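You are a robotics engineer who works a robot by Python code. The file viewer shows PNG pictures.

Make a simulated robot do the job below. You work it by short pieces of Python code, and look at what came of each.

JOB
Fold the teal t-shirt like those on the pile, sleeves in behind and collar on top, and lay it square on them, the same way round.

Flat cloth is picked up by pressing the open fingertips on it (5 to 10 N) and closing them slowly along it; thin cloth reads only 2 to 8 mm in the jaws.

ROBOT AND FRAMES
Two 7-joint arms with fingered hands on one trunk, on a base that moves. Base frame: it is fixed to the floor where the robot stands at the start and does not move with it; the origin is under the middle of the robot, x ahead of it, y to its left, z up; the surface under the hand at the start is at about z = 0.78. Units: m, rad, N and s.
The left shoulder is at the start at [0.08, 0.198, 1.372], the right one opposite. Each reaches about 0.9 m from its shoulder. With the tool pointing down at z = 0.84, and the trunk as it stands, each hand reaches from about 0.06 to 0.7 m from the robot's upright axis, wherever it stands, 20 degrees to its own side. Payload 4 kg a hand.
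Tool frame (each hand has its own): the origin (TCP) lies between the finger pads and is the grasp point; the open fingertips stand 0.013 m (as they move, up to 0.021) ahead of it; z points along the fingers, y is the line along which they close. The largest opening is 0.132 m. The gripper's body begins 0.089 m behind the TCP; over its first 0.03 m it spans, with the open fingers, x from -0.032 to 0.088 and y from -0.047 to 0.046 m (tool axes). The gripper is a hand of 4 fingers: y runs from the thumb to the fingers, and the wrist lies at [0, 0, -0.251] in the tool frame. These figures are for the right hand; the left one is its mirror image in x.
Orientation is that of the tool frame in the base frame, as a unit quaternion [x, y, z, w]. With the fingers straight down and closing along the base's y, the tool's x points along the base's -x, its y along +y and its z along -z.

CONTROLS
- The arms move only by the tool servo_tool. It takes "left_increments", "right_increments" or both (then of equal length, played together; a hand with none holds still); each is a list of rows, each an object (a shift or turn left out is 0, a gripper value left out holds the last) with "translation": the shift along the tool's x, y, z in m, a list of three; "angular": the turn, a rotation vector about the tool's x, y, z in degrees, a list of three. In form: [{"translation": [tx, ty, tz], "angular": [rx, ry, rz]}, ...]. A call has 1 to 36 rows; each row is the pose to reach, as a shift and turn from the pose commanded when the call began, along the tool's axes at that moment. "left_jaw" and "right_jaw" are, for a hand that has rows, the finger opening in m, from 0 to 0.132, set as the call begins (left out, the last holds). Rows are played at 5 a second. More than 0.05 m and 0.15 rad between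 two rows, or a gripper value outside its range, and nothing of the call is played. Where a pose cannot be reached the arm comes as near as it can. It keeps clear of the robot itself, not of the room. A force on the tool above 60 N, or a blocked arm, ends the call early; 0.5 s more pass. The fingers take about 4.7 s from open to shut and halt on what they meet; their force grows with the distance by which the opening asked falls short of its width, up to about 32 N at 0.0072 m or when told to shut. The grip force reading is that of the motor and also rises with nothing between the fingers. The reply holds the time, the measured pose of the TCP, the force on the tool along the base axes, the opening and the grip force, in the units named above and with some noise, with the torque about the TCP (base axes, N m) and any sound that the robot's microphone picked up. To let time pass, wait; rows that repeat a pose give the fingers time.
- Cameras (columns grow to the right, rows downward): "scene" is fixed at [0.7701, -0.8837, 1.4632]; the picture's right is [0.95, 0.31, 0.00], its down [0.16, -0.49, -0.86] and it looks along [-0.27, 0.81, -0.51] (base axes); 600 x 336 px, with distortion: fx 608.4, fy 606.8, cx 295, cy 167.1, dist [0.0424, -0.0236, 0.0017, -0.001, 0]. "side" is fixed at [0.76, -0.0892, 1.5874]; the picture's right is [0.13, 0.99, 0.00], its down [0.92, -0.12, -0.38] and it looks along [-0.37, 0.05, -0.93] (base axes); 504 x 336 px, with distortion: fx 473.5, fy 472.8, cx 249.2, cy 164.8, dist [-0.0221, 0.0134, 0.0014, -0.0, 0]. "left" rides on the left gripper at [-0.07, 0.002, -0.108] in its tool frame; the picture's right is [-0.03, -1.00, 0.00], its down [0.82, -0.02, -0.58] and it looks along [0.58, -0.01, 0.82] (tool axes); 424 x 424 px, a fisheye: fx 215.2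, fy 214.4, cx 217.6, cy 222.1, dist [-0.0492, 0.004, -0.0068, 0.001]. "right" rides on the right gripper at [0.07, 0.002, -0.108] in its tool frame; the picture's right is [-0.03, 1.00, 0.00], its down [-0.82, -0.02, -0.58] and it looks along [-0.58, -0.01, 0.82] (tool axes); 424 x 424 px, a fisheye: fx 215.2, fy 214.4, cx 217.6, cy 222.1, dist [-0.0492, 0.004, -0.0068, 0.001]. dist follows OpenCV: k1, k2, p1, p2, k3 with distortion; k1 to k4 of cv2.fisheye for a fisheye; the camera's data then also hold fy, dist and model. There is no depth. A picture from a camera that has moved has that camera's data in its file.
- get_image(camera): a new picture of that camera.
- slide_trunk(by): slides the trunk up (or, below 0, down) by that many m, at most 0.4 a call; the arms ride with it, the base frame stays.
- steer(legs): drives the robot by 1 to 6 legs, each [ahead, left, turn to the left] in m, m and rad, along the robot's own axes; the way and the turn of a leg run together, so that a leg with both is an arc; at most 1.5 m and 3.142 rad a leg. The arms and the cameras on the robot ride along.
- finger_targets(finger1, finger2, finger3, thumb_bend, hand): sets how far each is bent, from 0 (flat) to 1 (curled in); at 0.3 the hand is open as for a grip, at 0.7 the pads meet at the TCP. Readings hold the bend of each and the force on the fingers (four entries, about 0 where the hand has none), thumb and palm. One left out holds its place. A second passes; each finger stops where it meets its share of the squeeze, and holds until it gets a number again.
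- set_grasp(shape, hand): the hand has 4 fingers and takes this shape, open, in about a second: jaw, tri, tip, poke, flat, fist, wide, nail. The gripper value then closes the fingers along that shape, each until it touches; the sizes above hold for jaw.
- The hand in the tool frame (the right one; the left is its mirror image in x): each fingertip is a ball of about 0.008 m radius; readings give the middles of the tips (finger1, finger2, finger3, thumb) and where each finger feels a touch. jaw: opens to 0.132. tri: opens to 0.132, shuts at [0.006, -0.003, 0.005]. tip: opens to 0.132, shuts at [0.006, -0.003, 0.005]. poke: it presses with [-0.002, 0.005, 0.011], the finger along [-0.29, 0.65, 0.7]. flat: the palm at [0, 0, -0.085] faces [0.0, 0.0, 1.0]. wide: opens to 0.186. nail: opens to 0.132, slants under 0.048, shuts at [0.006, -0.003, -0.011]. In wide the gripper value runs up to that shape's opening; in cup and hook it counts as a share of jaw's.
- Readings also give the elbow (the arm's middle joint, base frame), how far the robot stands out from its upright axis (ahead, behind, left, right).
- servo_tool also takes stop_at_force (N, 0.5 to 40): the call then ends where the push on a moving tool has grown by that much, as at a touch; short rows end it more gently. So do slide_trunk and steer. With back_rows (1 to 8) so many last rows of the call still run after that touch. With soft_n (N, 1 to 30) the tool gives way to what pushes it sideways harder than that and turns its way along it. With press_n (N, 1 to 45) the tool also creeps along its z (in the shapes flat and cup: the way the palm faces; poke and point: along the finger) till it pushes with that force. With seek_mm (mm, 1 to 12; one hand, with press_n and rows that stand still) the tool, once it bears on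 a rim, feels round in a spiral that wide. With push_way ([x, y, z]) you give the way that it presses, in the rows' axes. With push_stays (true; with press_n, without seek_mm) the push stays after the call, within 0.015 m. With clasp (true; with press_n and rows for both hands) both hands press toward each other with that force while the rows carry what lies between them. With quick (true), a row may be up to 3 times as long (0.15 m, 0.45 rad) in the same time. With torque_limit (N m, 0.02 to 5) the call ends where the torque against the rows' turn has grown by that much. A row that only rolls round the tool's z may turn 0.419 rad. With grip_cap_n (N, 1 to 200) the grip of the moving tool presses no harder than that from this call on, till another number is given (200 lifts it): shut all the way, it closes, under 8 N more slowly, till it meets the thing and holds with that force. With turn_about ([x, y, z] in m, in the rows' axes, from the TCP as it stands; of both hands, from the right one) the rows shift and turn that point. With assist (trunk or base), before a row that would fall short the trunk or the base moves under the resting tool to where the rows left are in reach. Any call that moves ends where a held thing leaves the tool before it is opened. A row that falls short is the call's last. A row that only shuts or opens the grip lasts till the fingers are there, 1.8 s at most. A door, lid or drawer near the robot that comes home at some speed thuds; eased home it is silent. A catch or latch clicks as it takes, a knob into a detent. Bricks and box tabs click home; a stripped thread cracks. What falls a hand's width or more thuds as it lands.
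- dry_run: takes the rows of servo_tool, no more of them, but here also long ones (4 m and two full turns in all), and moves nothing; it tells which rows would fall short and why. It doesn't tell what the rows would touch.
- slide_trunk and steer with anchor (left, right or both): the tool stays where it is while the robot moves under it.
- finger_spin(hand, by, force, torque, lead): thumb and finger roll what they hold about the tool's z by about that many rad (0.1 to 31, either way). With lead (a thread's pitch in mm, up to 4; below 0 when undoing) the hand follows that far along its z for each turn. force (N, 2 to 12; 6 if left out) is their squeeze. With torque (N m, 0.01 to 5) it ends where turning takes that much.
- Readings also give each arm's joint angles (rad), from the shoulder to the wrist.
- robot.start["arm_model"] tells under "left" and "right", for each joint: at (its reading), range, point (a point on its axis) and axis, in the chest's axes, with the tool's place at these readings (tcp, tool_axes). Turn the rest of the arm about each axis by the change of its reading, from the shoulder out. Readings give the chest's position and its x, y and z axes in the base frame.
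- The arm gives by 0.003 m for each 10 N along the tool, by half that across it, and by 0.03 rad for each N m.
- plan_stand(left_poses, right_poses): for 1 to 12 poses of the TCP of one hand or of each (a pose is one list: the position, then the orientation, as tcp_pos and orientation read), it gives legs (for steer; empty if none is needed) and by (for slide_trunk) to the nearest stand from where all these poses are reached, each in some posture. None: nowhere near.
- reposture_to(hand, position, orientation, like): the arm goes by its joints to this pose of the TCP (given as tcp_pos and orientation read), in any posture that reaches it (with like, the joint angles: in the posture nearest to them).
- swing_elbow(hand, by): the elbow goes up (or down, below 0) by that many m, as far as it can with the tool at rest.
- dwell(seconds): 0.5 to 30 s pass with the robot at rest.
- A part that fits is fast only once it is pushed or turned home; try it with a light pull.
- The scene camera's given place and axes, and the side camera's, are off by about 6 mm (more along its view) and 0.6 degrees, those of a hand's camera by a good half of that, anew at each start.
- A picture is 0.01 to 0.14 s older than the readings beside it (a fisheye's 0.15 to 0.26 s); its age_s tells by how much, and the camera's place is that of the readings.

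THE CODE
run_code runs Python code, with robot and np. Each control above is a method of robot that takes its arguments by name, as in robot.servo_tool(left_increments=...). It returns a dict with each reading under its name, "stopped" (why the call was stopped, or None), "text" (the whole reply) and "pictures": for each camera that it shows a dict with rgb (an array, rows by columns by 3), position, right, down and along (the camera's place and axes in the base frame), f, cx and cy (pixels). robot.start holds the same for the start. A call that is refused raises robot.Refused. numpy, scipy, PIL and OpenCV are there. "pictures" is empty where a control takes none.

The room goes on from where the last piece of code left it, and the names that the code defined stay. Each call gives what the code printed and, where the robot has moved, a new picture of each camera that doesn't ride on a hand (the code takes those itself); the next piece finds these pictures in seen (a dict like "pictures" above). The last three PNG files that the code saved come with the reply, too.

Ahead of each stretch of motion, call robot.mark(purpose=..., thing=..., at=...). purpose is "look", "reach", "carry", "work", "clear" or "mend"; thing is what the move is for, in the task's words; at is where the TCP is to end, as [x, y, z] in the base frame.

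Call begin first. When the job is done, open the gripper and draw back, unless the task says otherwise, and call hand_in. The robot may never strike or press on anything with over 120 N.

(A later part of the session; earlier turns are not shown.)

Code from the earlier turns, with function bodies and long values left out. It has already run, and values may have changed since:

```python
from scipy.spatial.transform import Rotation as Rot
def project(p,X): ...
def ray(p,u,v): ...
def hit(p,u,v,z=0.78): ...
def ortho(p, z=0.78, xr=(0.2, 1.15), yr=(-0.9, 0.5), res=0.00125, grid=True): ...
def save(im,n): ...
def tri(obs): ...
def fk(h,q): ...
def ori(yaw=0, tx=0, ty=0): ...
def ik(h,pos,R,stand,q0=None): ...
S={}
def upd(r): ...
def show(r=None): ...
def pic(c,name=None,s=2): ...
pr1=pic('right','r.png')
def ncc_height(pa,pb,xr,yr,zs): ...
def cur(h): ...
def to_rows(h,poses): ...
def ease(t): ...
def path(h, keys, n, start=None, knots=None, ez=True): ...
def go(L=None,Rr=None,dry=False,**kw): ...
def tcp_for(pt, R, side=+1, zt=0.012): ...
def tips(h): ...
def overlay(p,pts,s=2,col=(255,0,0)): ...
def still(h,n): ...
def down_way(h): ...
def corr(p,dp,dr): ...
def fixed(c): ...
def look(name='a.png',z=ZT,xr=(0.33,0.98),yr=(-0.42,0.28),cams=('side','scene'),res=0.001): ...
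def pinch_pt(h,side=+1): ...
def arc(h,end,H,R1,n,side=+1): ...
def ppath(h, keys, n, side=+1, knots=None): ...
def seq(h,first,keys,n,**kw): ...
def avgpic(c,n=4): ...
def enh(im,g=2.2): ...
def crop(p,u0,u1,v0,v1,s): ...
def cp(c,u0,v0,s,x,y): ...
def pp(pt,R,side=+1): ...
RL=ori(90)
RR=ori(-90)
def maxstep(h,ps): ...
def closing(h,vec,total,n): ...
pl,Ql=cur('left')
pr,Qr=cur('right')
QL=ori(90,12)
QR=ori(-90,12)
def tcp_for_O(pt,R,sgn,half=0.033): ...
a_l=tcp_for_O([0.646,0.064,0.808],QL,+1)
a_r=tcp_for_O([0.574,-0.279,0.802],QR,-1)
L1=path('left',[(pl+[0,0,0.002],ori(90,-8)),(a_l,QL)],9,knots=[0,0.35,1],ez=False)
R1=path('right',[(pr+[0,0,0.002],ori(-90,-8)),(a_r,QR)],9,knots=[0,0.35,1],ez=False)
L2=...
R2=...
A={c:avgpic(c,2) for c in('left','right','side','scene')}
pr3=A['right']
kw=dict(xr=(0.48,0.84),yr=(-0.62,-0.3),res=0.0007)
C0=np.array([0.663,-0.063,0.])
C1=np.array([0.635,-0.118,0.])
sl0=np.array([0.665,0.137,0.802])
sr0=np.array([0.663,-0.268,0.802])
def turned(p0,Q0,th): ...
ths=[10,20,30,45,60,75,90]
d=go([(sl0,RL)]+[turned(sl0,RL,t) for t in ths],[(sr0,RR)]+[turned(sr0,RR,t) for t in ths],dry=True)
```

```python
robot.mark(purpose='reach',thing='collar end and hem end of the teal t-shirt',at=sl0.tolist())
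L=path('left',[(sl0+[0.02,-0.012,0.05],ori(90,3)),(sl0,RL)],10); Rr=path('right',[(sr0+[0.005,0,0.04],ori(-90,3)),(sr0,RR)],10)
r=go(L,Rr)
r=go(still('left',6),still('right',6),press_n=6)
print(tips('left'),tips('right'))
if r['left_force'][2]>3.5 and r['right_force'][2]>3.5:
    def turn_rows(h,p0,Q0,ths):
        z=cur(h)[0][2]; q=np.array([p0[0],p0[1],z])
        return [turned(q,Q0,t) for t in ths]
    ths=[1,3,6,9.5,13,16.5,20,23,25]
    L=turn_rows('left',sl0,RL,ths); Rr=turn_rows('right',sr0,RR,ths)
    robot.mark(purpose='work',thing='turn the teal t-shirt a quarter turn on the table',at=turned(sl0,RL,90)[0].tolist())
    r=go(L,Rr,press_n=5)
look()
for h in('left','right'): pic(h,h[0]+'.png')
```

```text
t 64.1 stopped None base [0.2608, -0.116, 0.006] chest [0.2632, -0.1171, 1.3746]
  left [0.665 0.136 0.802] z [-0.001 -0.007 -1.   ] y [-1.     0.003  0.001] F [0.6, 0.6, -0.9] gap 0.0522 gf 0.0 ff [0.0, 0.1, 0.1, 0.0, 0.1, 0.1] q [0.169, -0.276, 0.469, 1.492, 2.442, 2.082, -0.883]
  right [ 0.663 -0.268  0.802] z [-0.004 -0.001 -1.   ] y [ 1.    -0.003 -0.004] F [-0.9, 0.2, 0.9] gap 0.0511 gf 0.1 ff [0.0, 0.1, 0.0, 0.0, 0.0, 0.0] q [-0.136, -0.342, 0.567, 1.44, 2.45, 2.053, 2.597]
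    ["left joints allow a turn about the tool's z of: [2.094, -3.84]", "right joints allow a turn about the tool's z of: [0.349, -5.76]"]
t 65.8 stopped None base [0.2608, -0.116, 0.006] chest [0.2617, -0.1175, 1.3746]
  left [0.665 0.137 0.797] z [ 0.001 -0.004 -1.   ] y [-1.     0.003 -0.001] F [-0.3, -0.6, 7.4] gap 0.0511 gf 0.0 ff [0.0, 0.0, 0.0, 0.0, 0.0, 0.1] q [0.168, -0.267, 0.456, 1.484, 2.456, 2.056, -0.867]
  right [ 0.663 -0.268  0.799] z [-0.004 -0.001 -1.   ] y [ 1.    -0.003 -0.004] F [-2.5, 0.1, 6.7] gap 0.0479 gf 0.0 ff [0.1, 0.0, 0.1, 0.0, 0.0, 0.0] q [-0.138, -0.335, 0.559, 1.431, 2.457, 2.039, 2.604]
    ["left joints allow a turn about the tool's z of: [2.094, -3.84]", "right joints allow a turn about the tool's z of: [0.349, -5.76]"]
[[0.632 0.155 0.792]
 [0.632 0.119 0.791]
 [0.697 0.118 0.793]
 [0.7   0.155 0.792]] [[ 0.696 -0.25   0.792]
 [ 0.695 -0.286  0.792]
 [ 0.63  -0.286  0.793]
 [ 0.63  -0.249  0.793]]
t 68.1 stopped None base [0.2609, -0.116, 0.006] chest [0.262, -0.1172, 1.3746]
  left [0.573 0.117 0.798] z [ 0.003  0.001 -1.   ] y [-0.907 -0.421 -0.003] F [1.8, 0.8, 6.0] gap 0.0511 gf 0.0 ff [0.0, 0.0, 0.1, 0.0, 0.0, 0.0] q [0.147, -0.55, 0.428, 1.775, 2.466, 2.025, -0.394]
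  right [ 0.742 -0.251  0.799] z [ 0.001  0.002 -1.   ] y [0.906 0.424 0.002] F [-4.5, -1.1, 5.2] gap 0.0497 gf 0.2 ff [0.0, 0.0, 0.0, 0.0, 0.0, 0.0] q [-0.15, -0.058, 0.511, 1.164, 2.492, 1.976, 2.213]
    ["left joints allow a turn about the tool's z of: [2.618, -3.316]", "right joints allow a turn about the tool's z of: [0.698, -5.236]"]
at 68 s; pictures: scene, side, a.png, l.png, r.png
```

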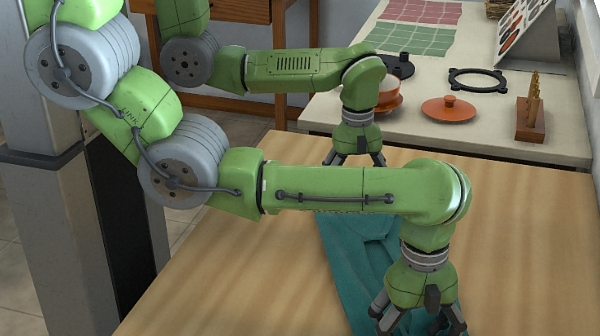

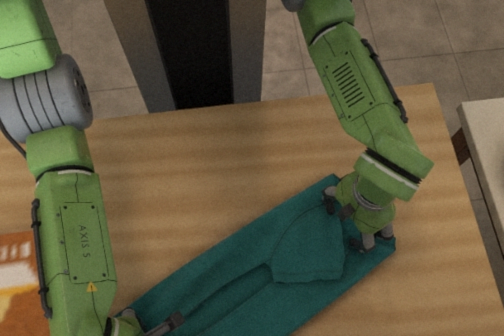

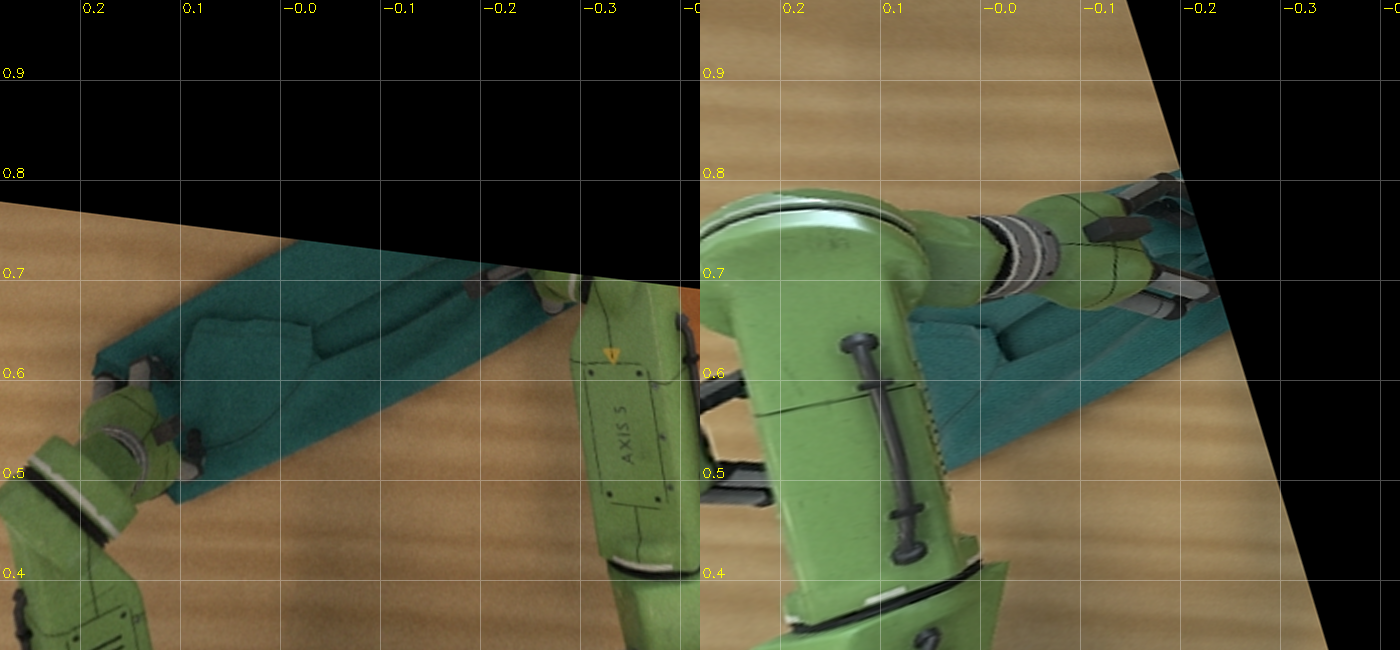

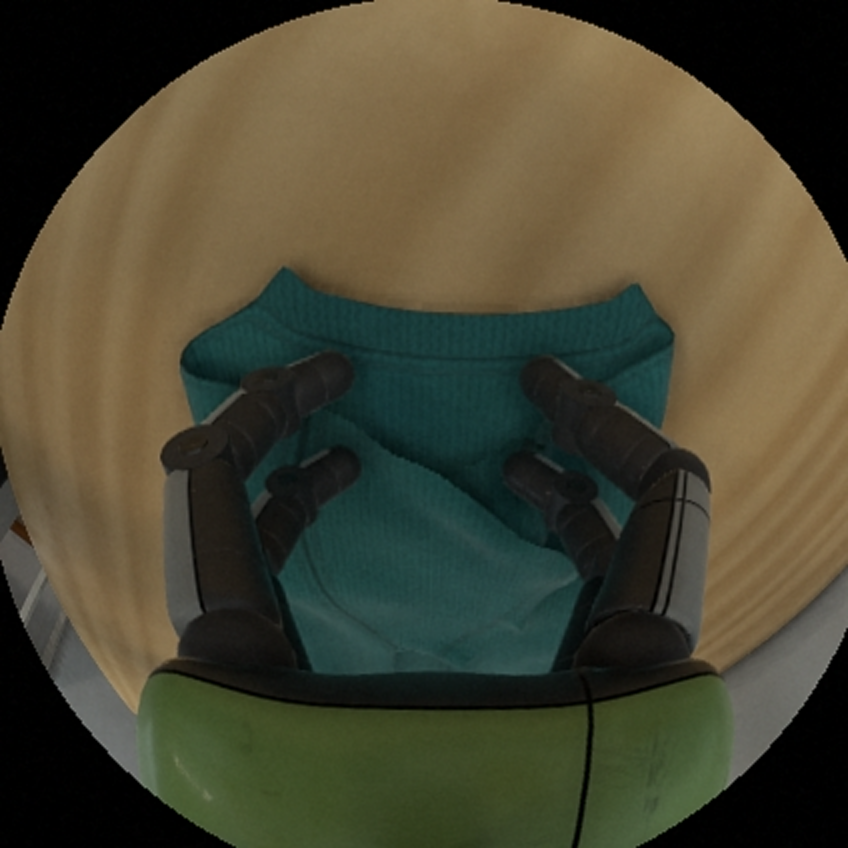

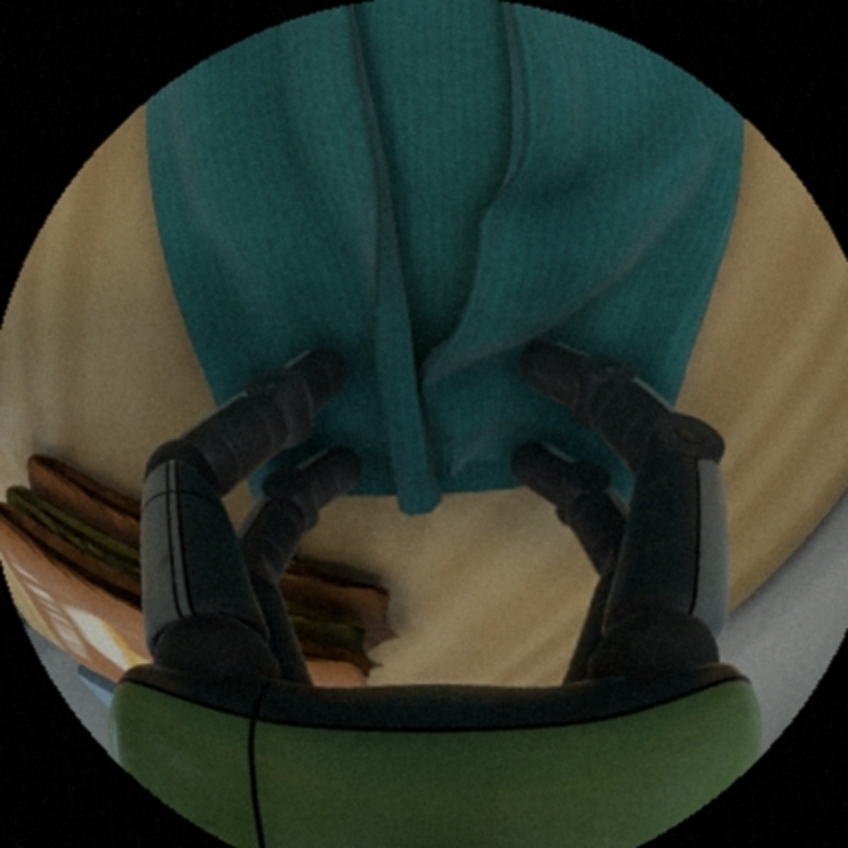

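```python
t=np.arange(1,20)/19; ths=25+65*(0.6*t+0.4*ease(t))
L=turn_rows('left',sl0,RL,ths); Rr=turn_rows('right',sr0,RR,ths)
r=go(L,Rr,press_n=5)
look(yr=(-0.45,0.2))
for h in('left','right'): pic(h,h[0]+'.png')
```

```text
t 72.5 stopped None base [0.2608, -0.116, 0.006] chest [0.2628, -0.1169, 1.3746]
  left [ 0.435 -0.116  0.798] z [ 0.     0.006 -1.   ] y [ 0.    -1.    -0.006] F [0.9, 1.9, 3.1] gap 0.0514 gf 0.0 ff [0.0, 0.0, 0.0, 0.1, 0.1, 0.0] q [-1.136, -0.511, 0.272, 1.904, 2.447, 2.054, 2.009]
  right [ 0.841 -0.117  0.799] z [-0.    -0.006 -1.   ] y [ 0.004  1.    -0.006] F [-2.1, -4.0, 5.9] gap 0.0497 gf 0.1 ff [0.1, 0.0, 0.1, 0.0, 0.0, 0.0] q [-0.372, 0.614, 0.194, 0.559, 2.648, 1.635, 1.464]
    ["left joints allow a turn about the tool's z of: [5.061, -0.873]", "right joints allow a turn about the tool's z of: [1.571, -4.538]"]
at 74 s; pictures: scene, side, a.png, l.png, r.png
```

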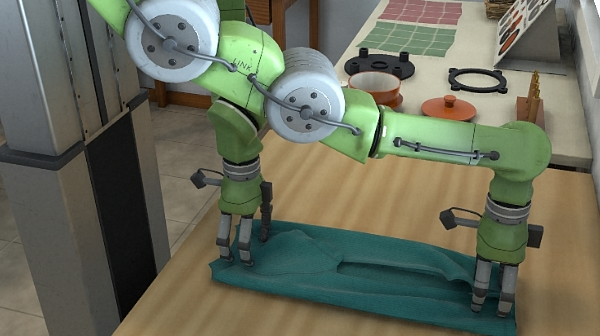

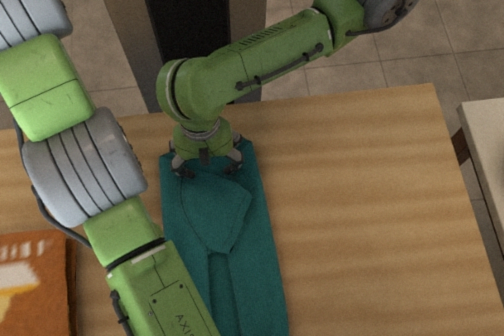

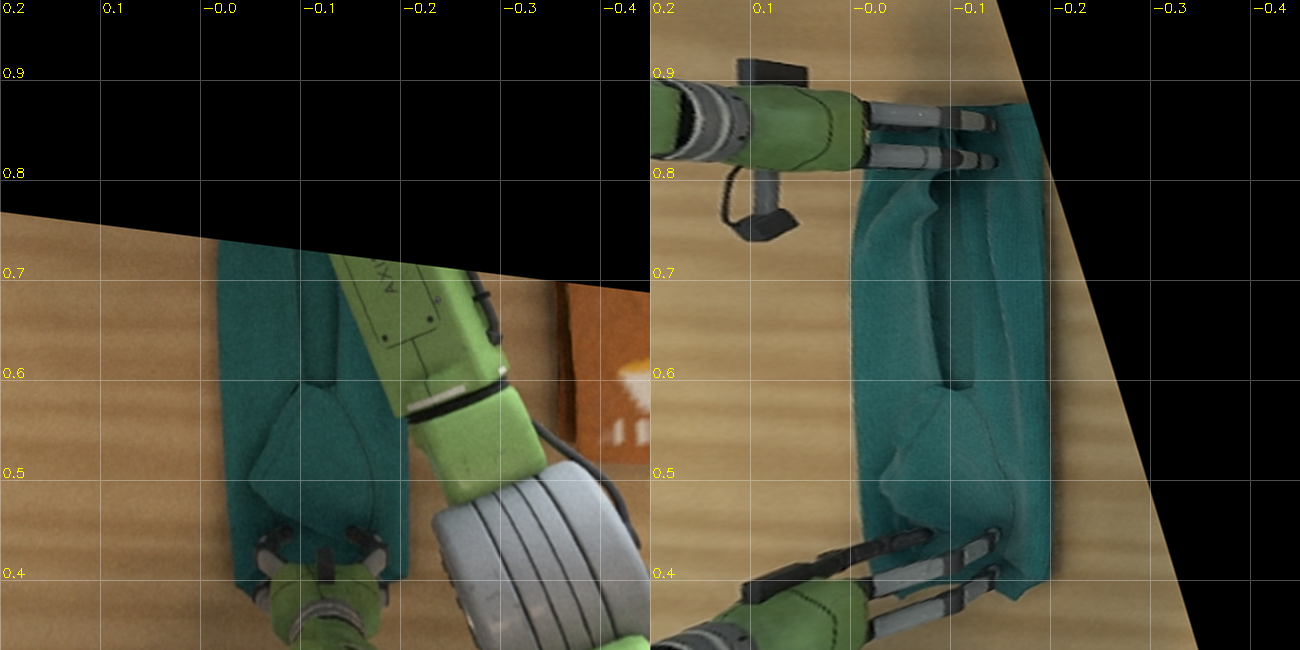

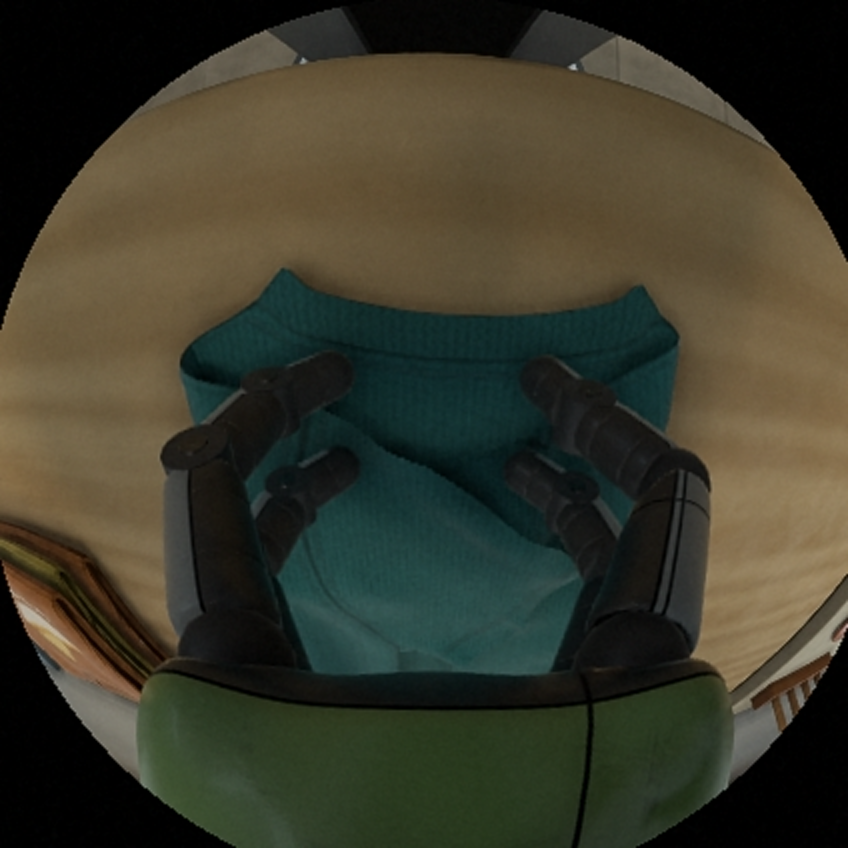

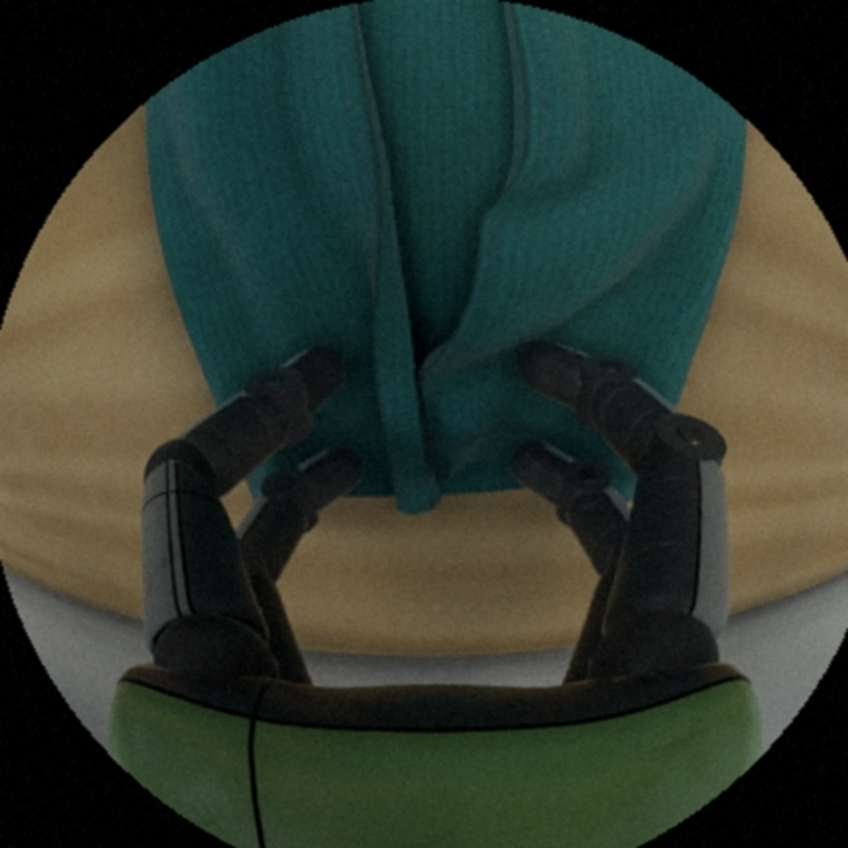

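```python
A={c:avgpic(c,2) for c in('left','right')}
print('collar tips',hit(A['left'],286/2,268/2,0.784),hit(A['left'],640/2,286/2,0.784),'neck',hit(A['left'],470/2,316/2,0.783),'shoulders',hit(A['left'],180/2,360/2,0.787),hit(A['left'],678/2,335/2,0.787))
print('hem',hit(A['right'],360/2,496/2,0.783),hit(A['right'],500/2,490/2,0.783),'corners',hit(A['right'],252/2,497/2,0.786),hit(A['right'],632/2,503/2,0.786))
print('sides',hit(A['right'],222/2,395/2,0.786),hit(A['right'],683/2,398/2,0.786),hit(A['right'],148/2,110/2,0.786),hit(A['right'],744/2,130/2,0.786))
HL=ori(90,0,-15); HR=ori(90,0,15)
hl=tcp_for([0.845,-0.055,0.796],HL,-1,0.005); hr=tcp_for([0.845,-0.180,0.796],HR,+1,0.005)
print(hl,hr)
pl,Ql=cur('left'); pr,Qr=cur('right')
kn=[0,0.12,0.5,0.86,1]
for n in range(20,36):
    L=path('left',[(pl+[0.002,0,0.035],Ql),(np.array([0.64,-0.05,0.88]),ori(133,0,-8)),(hl+[-0.008,0.003,0.04],HL),(hl,HL)],n,knots=kn)
    Rr=path('right',[(pr+[0,0,0.035],Qr),(np.array([0.84,-0.16,0.865]),ori(47,0,8)),(hr+[0,-0.002,0.04],HR),(hr,HR)],n,knots=kn)
    m=np.maximum(maxstep('left',L),maxstep('right',Rr))
    if m[0]<0.048 and m[1]<0.147: break
print(n,m)
d=go(L,Rr,dry=True)
d=go([(hl,HL),(hl+[-0.2,0,0.15],HL),(hl+[-0.385,0,0.02],HL),(hl+[-0.46,0,0.03],ori(90,-10,-15))],[(hr,HR),(hr+[-0.2,0,0.15],HR),(hr+[-0.385,0,0.02],HR),(hr+[-0.46,0,0.03],ori(90,-10,15))],dry=True)
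```

```text
collar tips [ 0.388 -0.163  0.784] [ 0.389 -0.053  0.784] neck [ 0.405 -0.107  0.783] shoulders [ 0.416 -0.207  0.787] [ 0.403 -0.036  0.787]
hem [ 0.883 -0.148  0.783] [ 0.881 -0.093  0.783] corners [ 0.882 -0.194  0.786] [ 0.888 -0.035  0.786]
sides [ 0.833 -0.192  0.786] [ 0.837 -0.026  0.786] [ 0.723 -0.207  0.786] [ 0.731 -0.014  0.786]
[ 0.845 -0.071  0.805] [ 0.845 -0.164  0.805]
21 [0.048 0.145]
every row is in reach
left fingertips at the last pose, as now bent (base frame): [[0.812, -0.054, 0.793], [0.812, -0.089, 0.802], [0.878, -0.089, 0.802], [0.879, -0.053, 0.792]]
right fingertips at the last pose, as now bent (base frame): [[0.811, -0.18, 0.794], [0.811, -0.145, 0.804], [0.877, -0.145, 0.804], [0.877, -0.179, 0.794]]
every row is in reach
left fingertips at the last pose, as now bent (base frame): [[0.351, -0.055, 0.83], [0.352, -0.089, 0.84], [0.417, -0.091, 0.828], [0.417, -0.055, 0.818]]
right fingertips at the last pose, as now bent (base frame): [[0.35, -0.184, 0.829], [0.351, -0.149, 0.839], [0.416, -0.147, 0.828], [0.415, -0.182, 0.818]]
at 74 s; pictures: scene, side
```

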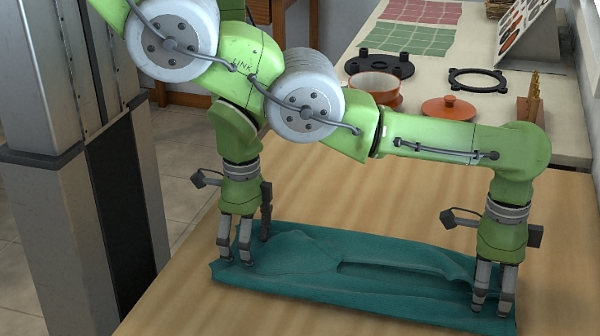

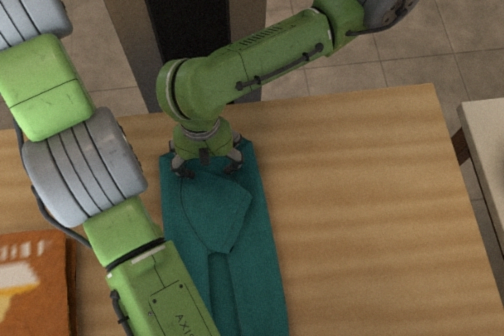

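```python
hl=tcp_for([0.845,-0.051,0.797],HL,-1,0.005); hr=tcp_for([0.845,-0.177,0.797],HR,+1,0.005)
L=path('left',[(pl+[0.002,0,0.035],Ql),(np.array([0.64,-0.05,0.88]),ori(133,0,-8)),(hl+[-0.008,0.003,0.04],HL),(hl,HL)],23,knots=kn)
Rr=path('right',[(pr+[0,0,0.035],Qr),(np.array([0.84,-0.16,0.865]),ori(47,0,8)),(hr+[0,-0.002,0.04],HR),(hr,HR)],23,knots=kn)
robot.mark(purpose='reach',thing='hem corners of the teal t-shirt',at=hl.tolist())
r=go(L,Rr,left_jaw=0.048,right_jaw=0.046) if False else None
# lift first with the jaws unchanged, narrow them on the way
r=go(L[:5],Rr[:5]) if False else None
r=go(L,Rr)
r=go(still('left',7),still('right',7),press_n=8)
print(tips('left'),tips('right'))
for h in('left','right'): pic(h,h[0]+'.png')
```

```text
t 79.5 stopped None base [0.2609, -0.116, 0.006] chest [0.2654, -0.1174, 1.3698]
  left [ 0.845 -0.067  0.803] z [-0.001 -0.265 -0.964] y [-1.    -0.005  0.002] F [0.8, 1.1, 0.9] gap 0.0514 gf 0.0 ff [0.0, 0.1, 0.1, 0.1, 0.1, 0.0] q [-0.168, 0.476, 0.176, 0.836, 2.873, 1.738, -0.398]
  right [ 0.845 -0.161  0.805] z [ 0.001  0.262 -0.965] y [-1.    -0.005 -0.002] F [-0.9, 0.8, 2.1] gap 0.0479 gf 0.1 ff [0.1, 0.0, 0.0, 0.0, 0.0, 0.0] q [-0.166, 0.492, 0.11, 0.908, 2.859, 1.763, -0.401]
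    ["left joints allow a turn about the tool's z of: [2.618, -3.316]", "right joints allow a turn about the tool's z of: [3.316, -2.618]"]
t 80.1 stopped None base [0.2608, -0.116, 0.006] chest [0.2654, -0.1174, 1.3698]
  left [ 0.845 -0.067  0.804] z [ 0.    -0.263 -0.965] y [-1.    -0.003  0.   ] F [1.2, 1.0, 1.1] gap 0.0486 gf 0.1 ff [0.0, 0.1, 0.0, 0.0, 0.0, 0.0] q [-0.168, 0.475, 0.176, 0.838, 2.871, 1.74, -0.398]
  right [ 0.845 -0.16   0.803] z [-0.002  0.262 -0.965] y [-1.    -0.007  0.   ] F [-2.4, -1.1, 2.7] gap 0.0479 gf 0.0 ff [0.1, 0.0, 0.0, 0.0, 0.0, 0.0] q [-0.168, 0.497, 0.108, 0.895, 2.862, 1.754, -0.398]
    ['left hand out of reach, approached as far as the arm can: row 1 (row 1: joint 5 at its end (1 is at the shoulder); short by 0.0 m and 0.0 rad)', "left joints allow a turn about the tool's z of: [2.618, -3.316]", "right joints allow a turn about the tool's z of: [3.316, -2.618]"]
[[ 0.812 -0.051  0.794]
 [ 0.812 -0.085  0.804]
 [ 0.878 -0.086  0.803]
 [ 0.878 -0.049  0.793]] [[ 0.812 -0.175  0.793]
 [ 0.812 -0.142  0.803]
 [ 0.878 -0.141  0.803]
 [ 0.878 -0.176  0.793]]
at 80 s; pictures: scene, side, l.png, r.png
```

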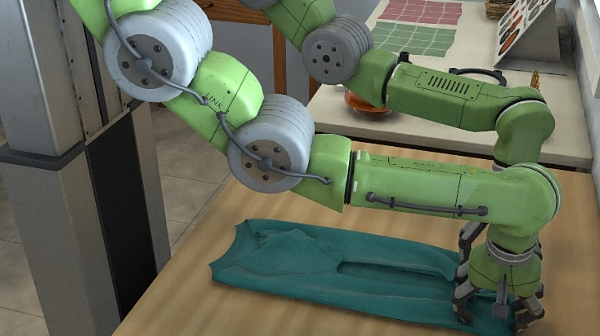

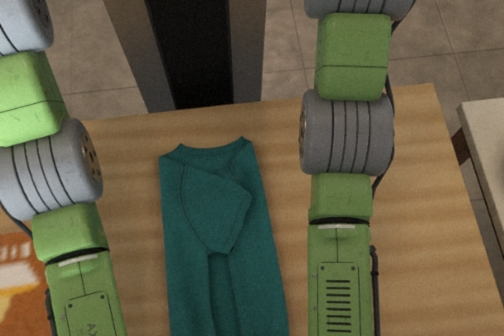

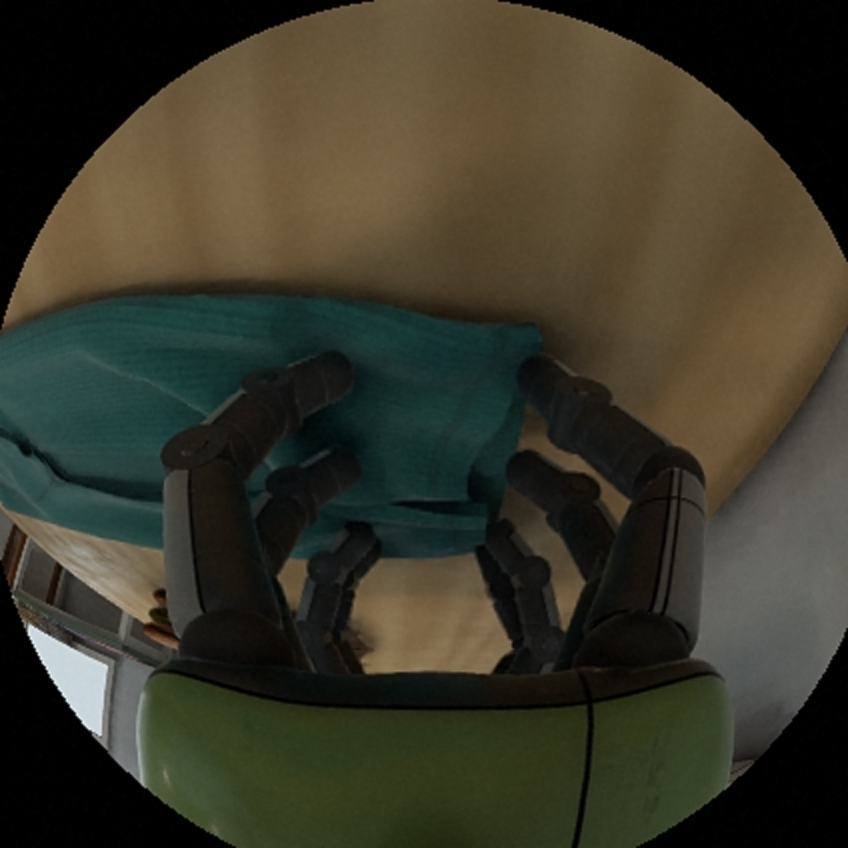

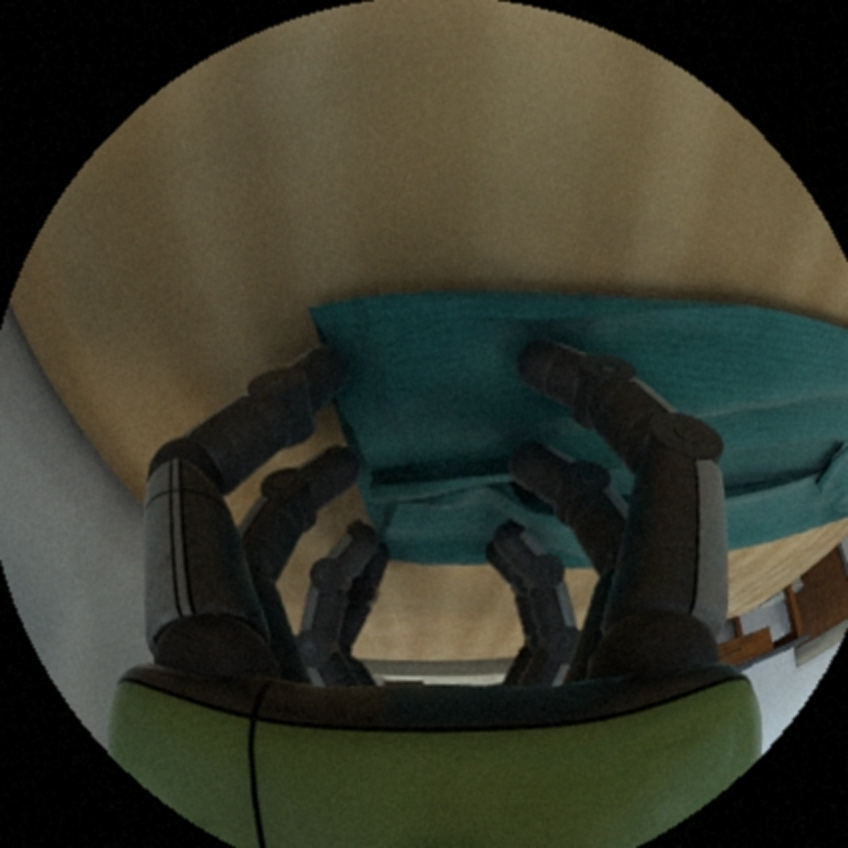

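```python
ql=S['left_joint angles']; qr=S['right_joint angles']
for cz in (1.37,1.33,1.30,1.27):
    st=(0.262,-0.117,0.3,cz); print('chest',cz)
    q=ql
    for pos,R in [((0.84,-0.067,0.80),HL),((0.64,-0.067,0.95),HL),((0.46,-0.067,0.825),HL),((0.40,-0.067,0.83),ori(90,-10,-15)),((0.61,-0.05,0.80),HL),((0.50,-0.05,1.11),ori(90,20,-15))]:
        q,e,pts=ik('left',pos,R,st,q); print('   ',pos,round(e,4),q,'elbow',pts[3])
print('on the pile')
for cz in (1.37,1.30):
    st=(0.262,-0.45,0,cz); q=ql
    for pos,R in [((0.77,-0.385,1.11),ori(90,20,-15)),((0.66,-0.385,0.97),ori(90,30,-15)),((0.58,-0.385,0.87),ori(90,30,-15)),((0.50,-0.385,0.87),ori(90,0,-15))]:
        q,e,pts=ik('left',pos,R,st,q); print('   ',cz,pos,round(e,4),q,'elbow',pts[3])
```

```text
chest 1.37
    (0.84, -0.067, 0.8) 0.0022 [-0.174  0.643 -0.207  1.073  2.842  1.771 -0.401] elbow [0.541 0.047 1.099]
    (0.64, -0.067, 0.95) 0.0 [-0.275 -0.401  0.77   1.723  2.288  2.681 -0.733] elbow [0.368 0.073 1.072]
    (0.46, -0.067, 0.825) 0.0 [-0.61  -0.823  0.391  2.053  2.806  1.776  0.049] elbow [0.208 0.172 1.088]
    (0.4, -0.067, 0.83) 0.0 [-0.685 -0.873  0.398  2.074  2.84   1.909  0.069] elbow [0.205 0.19  1.096]
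    (0.61, -0.05, 0.8) 0.0 [-0.245 -0.412  0.423  1.657  2.756  1.959 -0.384] elbow [0.312 0.088 1.049]
    (0.5, -0.05, 1.11) 0.0 [-0.735 -1.132  1.08   2.486  1.985  2.663 -0.412] elbow [0.247 0.164 1.129]
chest 1.33
    (0.84, -0.067, 0.8) 0.0 [-0.17   0.411  0.267  0.926  2.79   1.898 -0.442] elbow [0.538 0.048 1.068]
    (0.64, -0.067, 0.95) 0.0 [-0.275 -0.624  1.229  1.472  2.319  2.643 -0.705] elbow [0.366 0.074 1.076]
    (0.46, -0.067, 0.825) 0.0 [-0.61  -1.035  0.726  1.979  2.776  1.84   0.029] elbow [0.207 0.173 1.073]
    (0.4, -0.067, 0.83) 0.0 [-0.685 -1.082  0.717  2.012  2.807  1.976  0.05 ] elbow [0.204 0.191 1.081]
    (0.61, -0.05, 0.8) 0.0 [-0.245 -0.59   0.762  1.553  2.714  2.039 -0.412] elbow [0.312 0.088 1.031]
    (0.5, -0.05, 1.11) 0.0132 [-0.73  -1.132  1.163  2.515  1.826  2.842 -0.58 ] elbow [0.257 0.154 1.092]
chest 1.3
    (0.84, -0.067, 0.8) 0.0 [-0.17   0.377  0.343  0.971  2.729  2.019 -0.482] elbow [0.537 0.048 1.042]
    (0.64, -0.067, 0.95) 0.0 [-0.275 -0.697  1.418  1.382  2.265  2.709 -0.755] elbow [0.369 0.073 1.069]
    (0.46, -0.067, 0.825) 0.0 [-0.61  -1.109  0.836  2.006  2.733  1.927 -0.   ] elbow [0.208 0.173 1.054]
    (0.4, -0.067, 0.83) 0.0 [-0.685 -1.127  0.783  2.069  2.75   2.084  0.014] elbow [0.204 0.191 1.058]
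    (0.61, -0.05, 0.8) 0.0 [-0.245 -0.631  0.85   1.581  2.653  2.15  -0.456] elbow [0.313 0.088 1.008]
    (0.5, -0.05, 1.11) 0.0289 [-0.725 -1.132  1.196  2.546  1.828  2.842 -0.586] elbow [0.261 0.15  1.063]
chest 1.27
    (0.84, -0.067, 0.8) 0.0 [-0.17   0.349  0.425  0.996  2.666  2.134 -0.527] elbow [0.538 0.048 1.018]
    (0.64, -0.067, 0.95) 0.0 [-0.275 -0.766  1.604  1.283  2.218  2.765 -0.799] elbow [0.371 0.072 1.064]
    (0.46, -0.067, 0.825) 0.0 [-0.61  -1.12   0.867  2.08   2.663  2.06  -0.051] elbow [0.21  0.171 1.025]
    (0.4, -0.067, 0.83) 0.0 [-0.685 -1.13   0.802  2.15   2.667  2.231 -0.043] elbow [0.206 0.189 1.028]
    (0.61, -0.05, 0.8) 0.0 [-0.245 -0.643  0.899  1.63   2.573  2.285 -0.519] elbow [0.317 0.087 0.982]
    (0.5, -0.05, 1.11) 0.0446 [-0.721 -1.132  1.256  2.546  1.83   2.842 -0.59 ] elbow [0.268 0.144 1.037]
on the pile
    1.37 (0.77, -0.385, 1.11) 0.0 [-0.198 -0.306  1.294  1.367  2.319  2.545 -0.711] elbow [ 0.448 -0.274  1.148]
    1.37 (0.66, -0.385, 0.97) 0.0 [-0.347 -0.811  0.811  1.995  2.691  1.697 -0.16 ] elbow [ 0.26  -0.223  1.086]
    1.37 (0.58, -0.385, 0.87) 0.0 [-0.551 -0.952  0.537  2.021  2.755  1.203  0.235] elbow [ 0.195 -0.163  1.104]
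    1.37 (0.5, -0.385, 0.87) 0.0 [-0.402 -0.98   0.799  1.895  2.739  1.965 -0.22 ] elbow [ 0.217 -0.2    1.105]
    1.3 (0.77, -0.385, 1.11) 0.0 [-0.198 -0.312  1.638  1.083  2.216  2.675 -0.807] elbow [ 0.459 -0.276  1.135]
    1.3 (0.66, -0.385, 0.97) 0.0 [-0.347 -0.858  1.035  2.014  2.562  1.966 -0.275] elbow [ 0.283 -0.231  1.031]
    1.3 (0.58, -0.385, 0.87) 0.0 [-0.551 -1.048  0.69   2.154  2.678  1.437  0.142] elbow [ 0.196 -0.163  1.046]
    1.3 (0.5, -0.385, 0.87) 0.0 [-0.402 -1.131  1.05   1.947  2.616  2.19  -0.31 ] elbow [ 0.222 -0.202  1.058]
at 80 s; pictures: none, as the robot has not moved
```

```python
robot.mark(purpose='reach',thing='hem corners of the teal t-shirt',at=(cur('left')[0]+[-0.003,0,-0.003]).tolist())
r=upd(robot.slide_trunk(by=-0.05,anchor='both')); show(r)
def shift(h,v,n,m=2):
    p,Q=cur(h); return [(p+np.array(v)*min(1,(i+1)/m),Q) for i in range(n)]
r=go(shift('left',[0.8415-cur('left')[0][0],0,0],7),shift('right',[0.8425-cur('right')[0][0],0,0],7),press_n=8)
print(tips('left'),tips('right'))
if r['left_force'][2]>5 and r['right_force'][2]>5:
    L=closing('left',[-1,0,0],0.022,11); Rr=closing('right',[-1,0,0],0.022,11)
    robot.mark(purpose='work',thing='pinch the hem corners of the teal t-shirt',at=L[-1][0].tolist())
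    r=go(L,Rr,press_n=7,left_jaw=0,right_jaw=0)
    print(tips('left'),tips('right'))
for h in('left','right'): pic(h,h[0]+'.png')
look(yr=(-0.45,0.2))
```

```text
t 80.9 stopped None base [0.2609, -0.116, 0.006] chest [0.2655, -0.1174, 1.3698]
  left [ 0.845 -0.067  0.803] z [-0.001 -0.265 -0.964] y [-1.    -0.005  0.002] F [1.1, 1.0, 1.1] gap 0.0508 gf 0.0 ff [0.0, 0.0, 0.1, 0.0, 0.0, 0.0] q [-0.168, 0.475, 0.176, 0.836, 2.871, 1.74, -0.4]
  right [ 0.845 -0.16   0.803] z [-0.002  0.262 -0.965] y [-1.    -0.007  0.   ] F [-2.4, -0.9, 2.5] gap 0.0483 gf 0.1 ff [0.1, 0.1, 0.1, 0.0, 0.0, 0.0] q [-0.168, 0.496, 0.11, 0.895, 2.862, 1.754, -0.398]
t 81.6 stopped None base [0.2609, -0.116, 0.006] chest [0.2652, -0.1174, 1.3698]
  left [ 0.845 -0.067  0.803] z [-0.001 -0.265 -0.964] y [-1.    -0.005  0.002] F [1.1, 1.2, 0.8] gap 0.0511 gf 0.0 ff [0.0, 0.0, 0.0, 0.0, 0.0, 0.0] q [-0.168, 0.475, 0.176, 0.836, 2.873, 1.738, -0.398]
  right [ 0.844 -0.16   0.802] z [-0.002  0.262 -0.965] y [-1.    -0.007  0.   ] F [-1.0, -0.8, 3.7] gap 0.0486 gf 0.1 ff [0.1, 0.1, 0.0, 0.1, 0.1, 0.1] q [-0.169, 0.494, 0.108, 0.897, 2.864, 1.751, -0.396]
    ['left hand out of reach, approached as far as the arm can: row 1 (row 1: joint 5 at its end (1 is at the shoulder); short by 0.002 m and 0.0 rad)', "left joints allow a turn about the tool's z of: [2.618, -3.316]", "right joints allow a turn about the tool's z of: [3.316, -2.618]"]
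[[ 0.812 -0.051  0.794]
 [ 0.812 -0.085  0.804]
 [ 0.878 -0.085  0.803]
 [ 0.878 -0.051  0.794]] [[ 0.812 -0.177  0.793]
 [ 0.811 -0.141  0.801]
 [ 0.877 -0.141  0.802]
 [ 0.877 -0.176  0.792]]
at 82 s; pictures: scene, side, l.png, r.png, a.png
```

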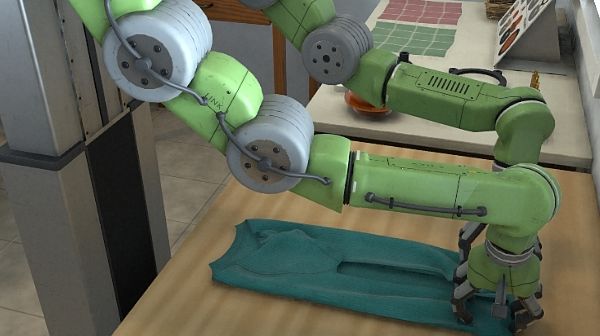

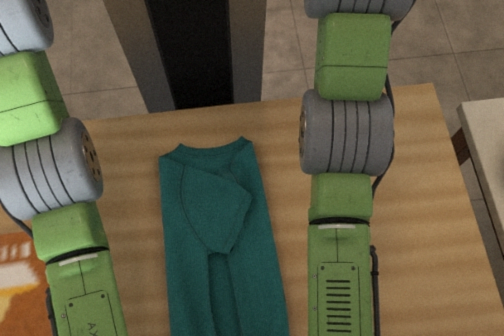

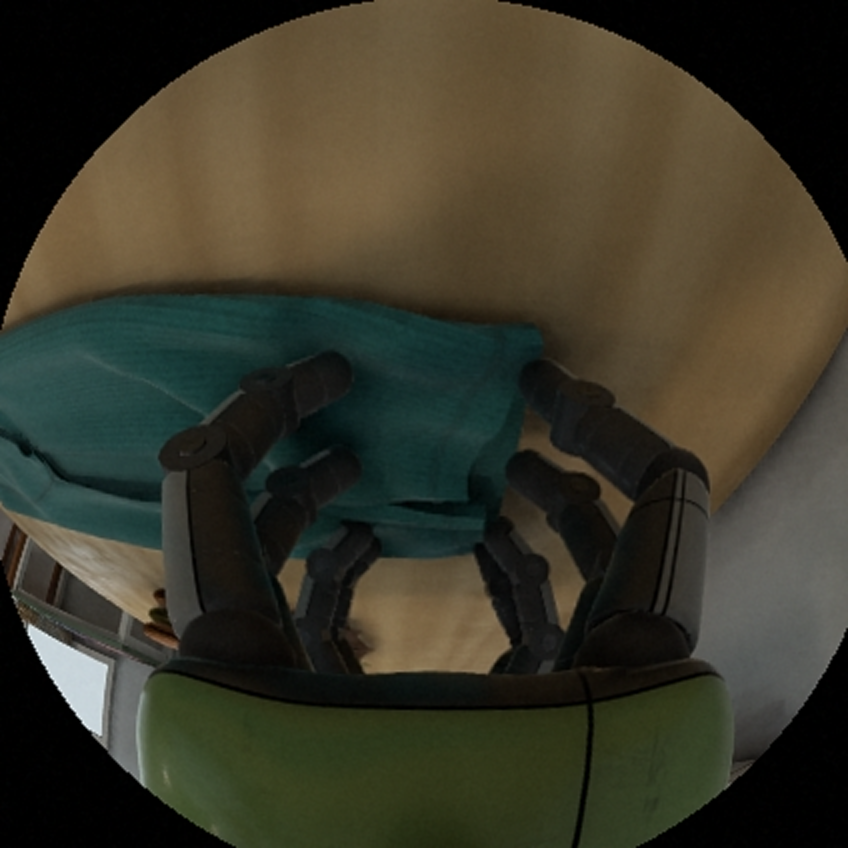

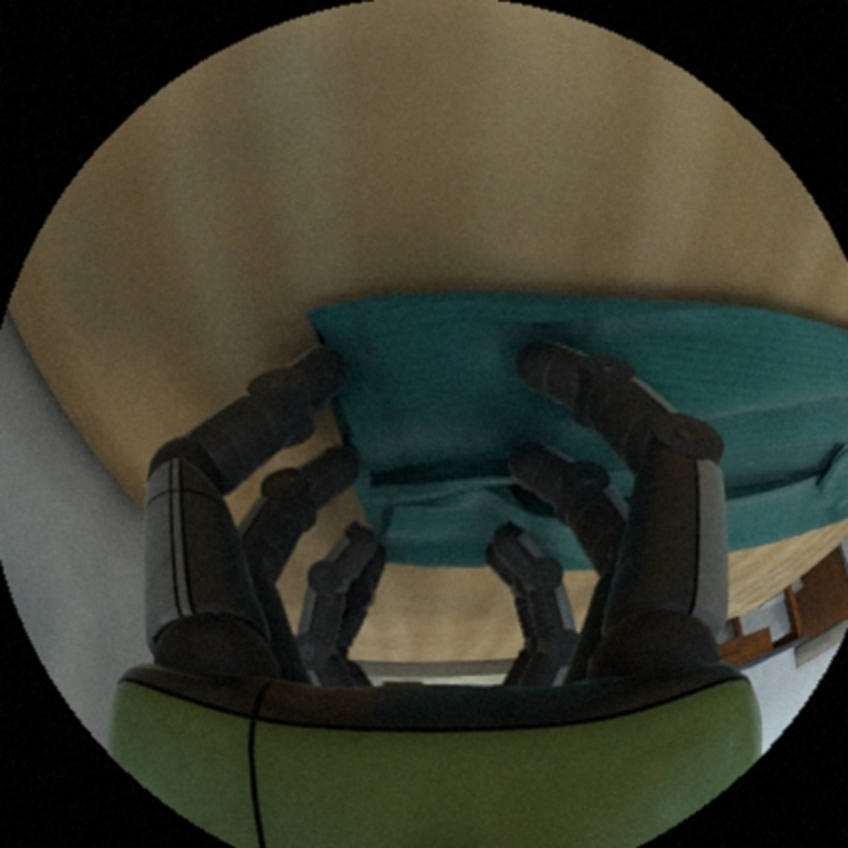

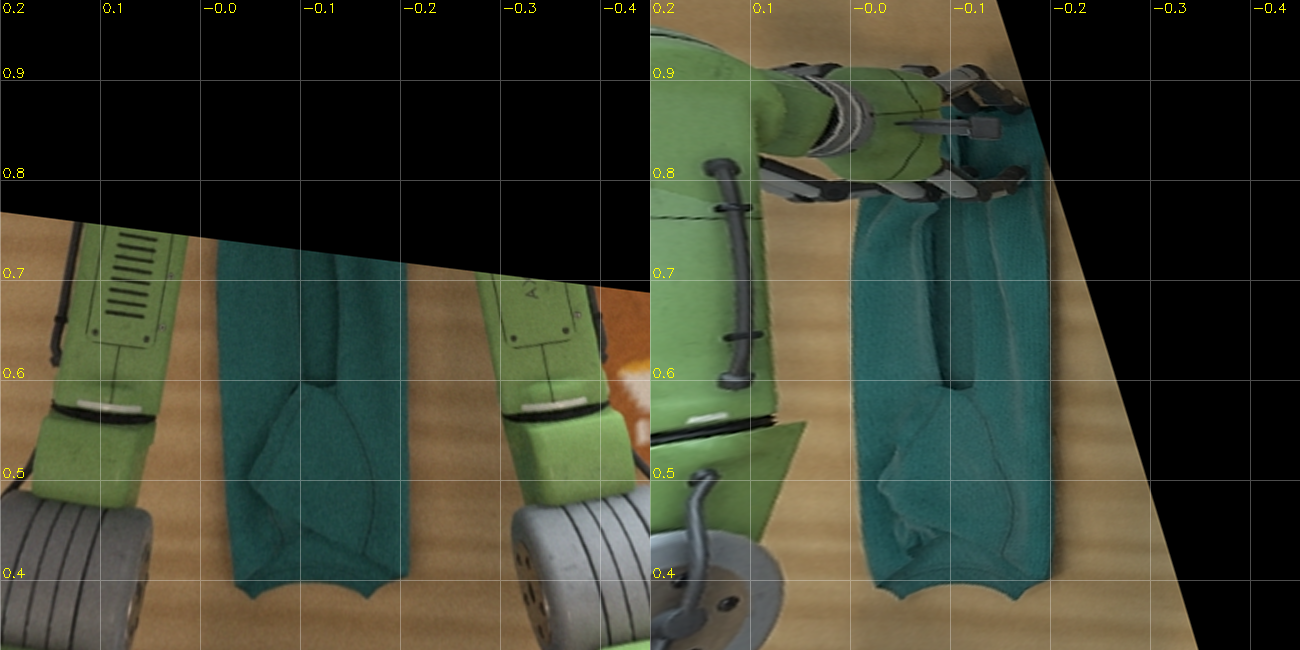

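```python
HL=ori(90,0,-10); HR=ori(90,0,10)
hl=tcp_for([0.8405,-0.050,0.797],HL,-1,0.005); hr=tcp_for([0.8415,-0.178,0.797],HR,+1,0.005)
L=path('left',[((cur('left')[0]+hl)/2+[0,0,0.004],ori(90,0,-12)),(hl,HL)],4); Rr=path('right',[((cur('right')[0]+hr)/2+[0,0,0.004],ori(90,0,12)),(hr,HR)],4)
ex=lambda p,ty:[(p+[-0.2,0,0.15],ori(90,0,ty)),(p+[-0.385,0,0.02],ori(90,0,ty)),(p+[-0.46,0,0.03],ori(90,-10,ty))]
d=go(L+ex(hl,-10),Rr+ex(hr,10),dry=True)
if 'every row is in reach' in d['text']:
    robot.mark(purpose='mend',thing='free the wrists over the hem corners of the teal t-shirt',at=hl.tolist())
    r=go(L,Rr)
    robot.mark(purpose='work',thing='pinch the hem corners of the teal t-shirt',at=(hl+[-0.022,0,-0.005]).tolist())
    r=go(still('left',7),still('right',7),press_n=8)
    print(tips('left'),tips('right'))
    if r['left_force'][2]>5 and r['right_force'][2]>5:
        L=closing('left',[-1,0,0],0.022,11); Rr=closing('right',[-1,0,0],0.022,11)
        r=go(L,Rr,press_n=7,left_jaw=0,right_jaw=0)
        print(tips('left'),tips('right'))
    for h in('left','right'): pic(h,h[0]+'.png')
    look(yr=(-0.45,0.2))
```

```text
every row is in reach
left fingertips at the last pose, as now bent (base frame): [[0.347, -0.049, 0.832], [0.347, -0.084, 0.838], [0.412, -0.085, 0.827], [0.412, -0.05, 0.821]]
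right fingertips at the last pose, as now bent (base frame): [[0.348, -0.178, 0.832], [0.347, -0.143, 0.838], [0.412, -0.142, 0.827], [0.412, -0.177, 0.82]]
t 83.6 stopped None base [0.2609, -0.116, 0.006] chest [0.2656, -0.1174, 1.3672]
  left [ 0.841 -0.067  0.805] z [-0.003 -0.172 -0.985] y [-1.     0.002  0.003] F [1.0, 0.2, -0.2] gap 0.0508 gf 0.0 ff [0.0, 0.0, 0.1, 0.1, 0.1, 0.0] q [-0.213, 0.463, 0.202, 0.848, 2.754, 1.787, -0.365]
  right [ 0.841 -0.161  0.805] z [ 0.004  0.17  -0.985] y [-1.     0.002 -0.004] F [-0.2, -0.6, 0.4] gap 0.05 gf 0.1 ff [0.0, 0.0, 0.0, 0.0, 0.1, 0.0] q [-0.213, 0.473, 0.134, 0.932, 2.742, 1.806, -0.354]
    ["left joints allow a turn about the tool's z of: [2.618, -3.316]", "right joints allow a turn about the tool's z of: [3.316, -2.618]"]
t 85.5 stopped None base [0.2608, -0.116, 0.006] chest [0.2633, -0.1174, 1.3673]
  left [ 0.841 -0.068  0.8  ] z [-0.003 -0.166 -0.986] y [-1.     0.002  0.003] F [0.1, 1.6, 7.6] gap 0.0508 gf 0.1 ff [0.0, 0.1, 0.1, 0.0, 0.0, 0.0] q [-0.216, 0.485, 0.183, 0.822, 2.765, 1.756, -0.351]
  right [ 0.841 -0.159  0.799] z [ 0.     0.166 -0.986] y [-1.  0.  0.] F [-1.2, -2.8, 7.3] gap 0.0504 gf 0.0 ff [0.1, 0.1, 0.1, 0.1, 0.0, 0.0] q [-0.216, 0.503, 0.11, 0.892, 2.758, 1.77, -0.339]
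    ["left joints allow a turn about the tool's z of: [2.618, -3.316]", "right joints allow a turn about the tool's z of: [3.316, -2.618]"]
[[ 0.808 -0.052  0.792]
 [ 0.808 -0.087  0.799]
 [ 0.873 -0.087  0.798]
 [ 0.874 -0.05   0.793]] [[ 0.808 -0.177  0.792]
 [ 0.808 -0.141  0.797]
 [ 0.874 -0.141  0.797]
 [ 0.873 -0.177  0.792]]
t 88.2 stopped None base [0.2609, -0.116, 0.006] chest [0.2642, -0.1174, 1.3671]
  left [ 0.82  -0.069  0.799] z [-0.002 -0.17  -0.985] y [-1.     0.004  0.001] F [1.0, -0.5, 4.5] gap 0.0028 gf 32.0 ff [0.0, 0.0, 0.1, 0.0, 0.1, 0.0] q [-0.227, 0.368, 0.241, 0.934, 2.738, 1.819, -0.363]
  right [ 0.82  -0.159  0.799] z [ 0.004  0.17  -0.985] y [-1.    -0.001 -0.004] F [0.0, 0.5, 4.3] gap 0.0 gf 32.3 ff [0.0, 0.0, 0.0, 0.0, 0.0, 0.0] q [-0.227, 0.387, 0.162, 1.009, 2.73, 1.831, -0.351]
    ["left joints allow a turn about the tool's z of: [2.618, -3.316]", "right joints allow a turn about the tool's z of: [3.316, -2.618]"]
[[ 0.81  -0.052  0.792]
 [ 0.809 -0.088  0.796]
 [ 0.826 -0.087  0.795]
 [ 0.83  -0.052  0.791]] [[ 0.807 -0.176  0.792]
 [ 0.81  -0.141  0.797]
 [ 0.828 -0.14   0.796]
 [ 0.823 -0.175  0.79 ]]
at 90 s; pictures: scene, side, l.png, r.png, a.png
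```

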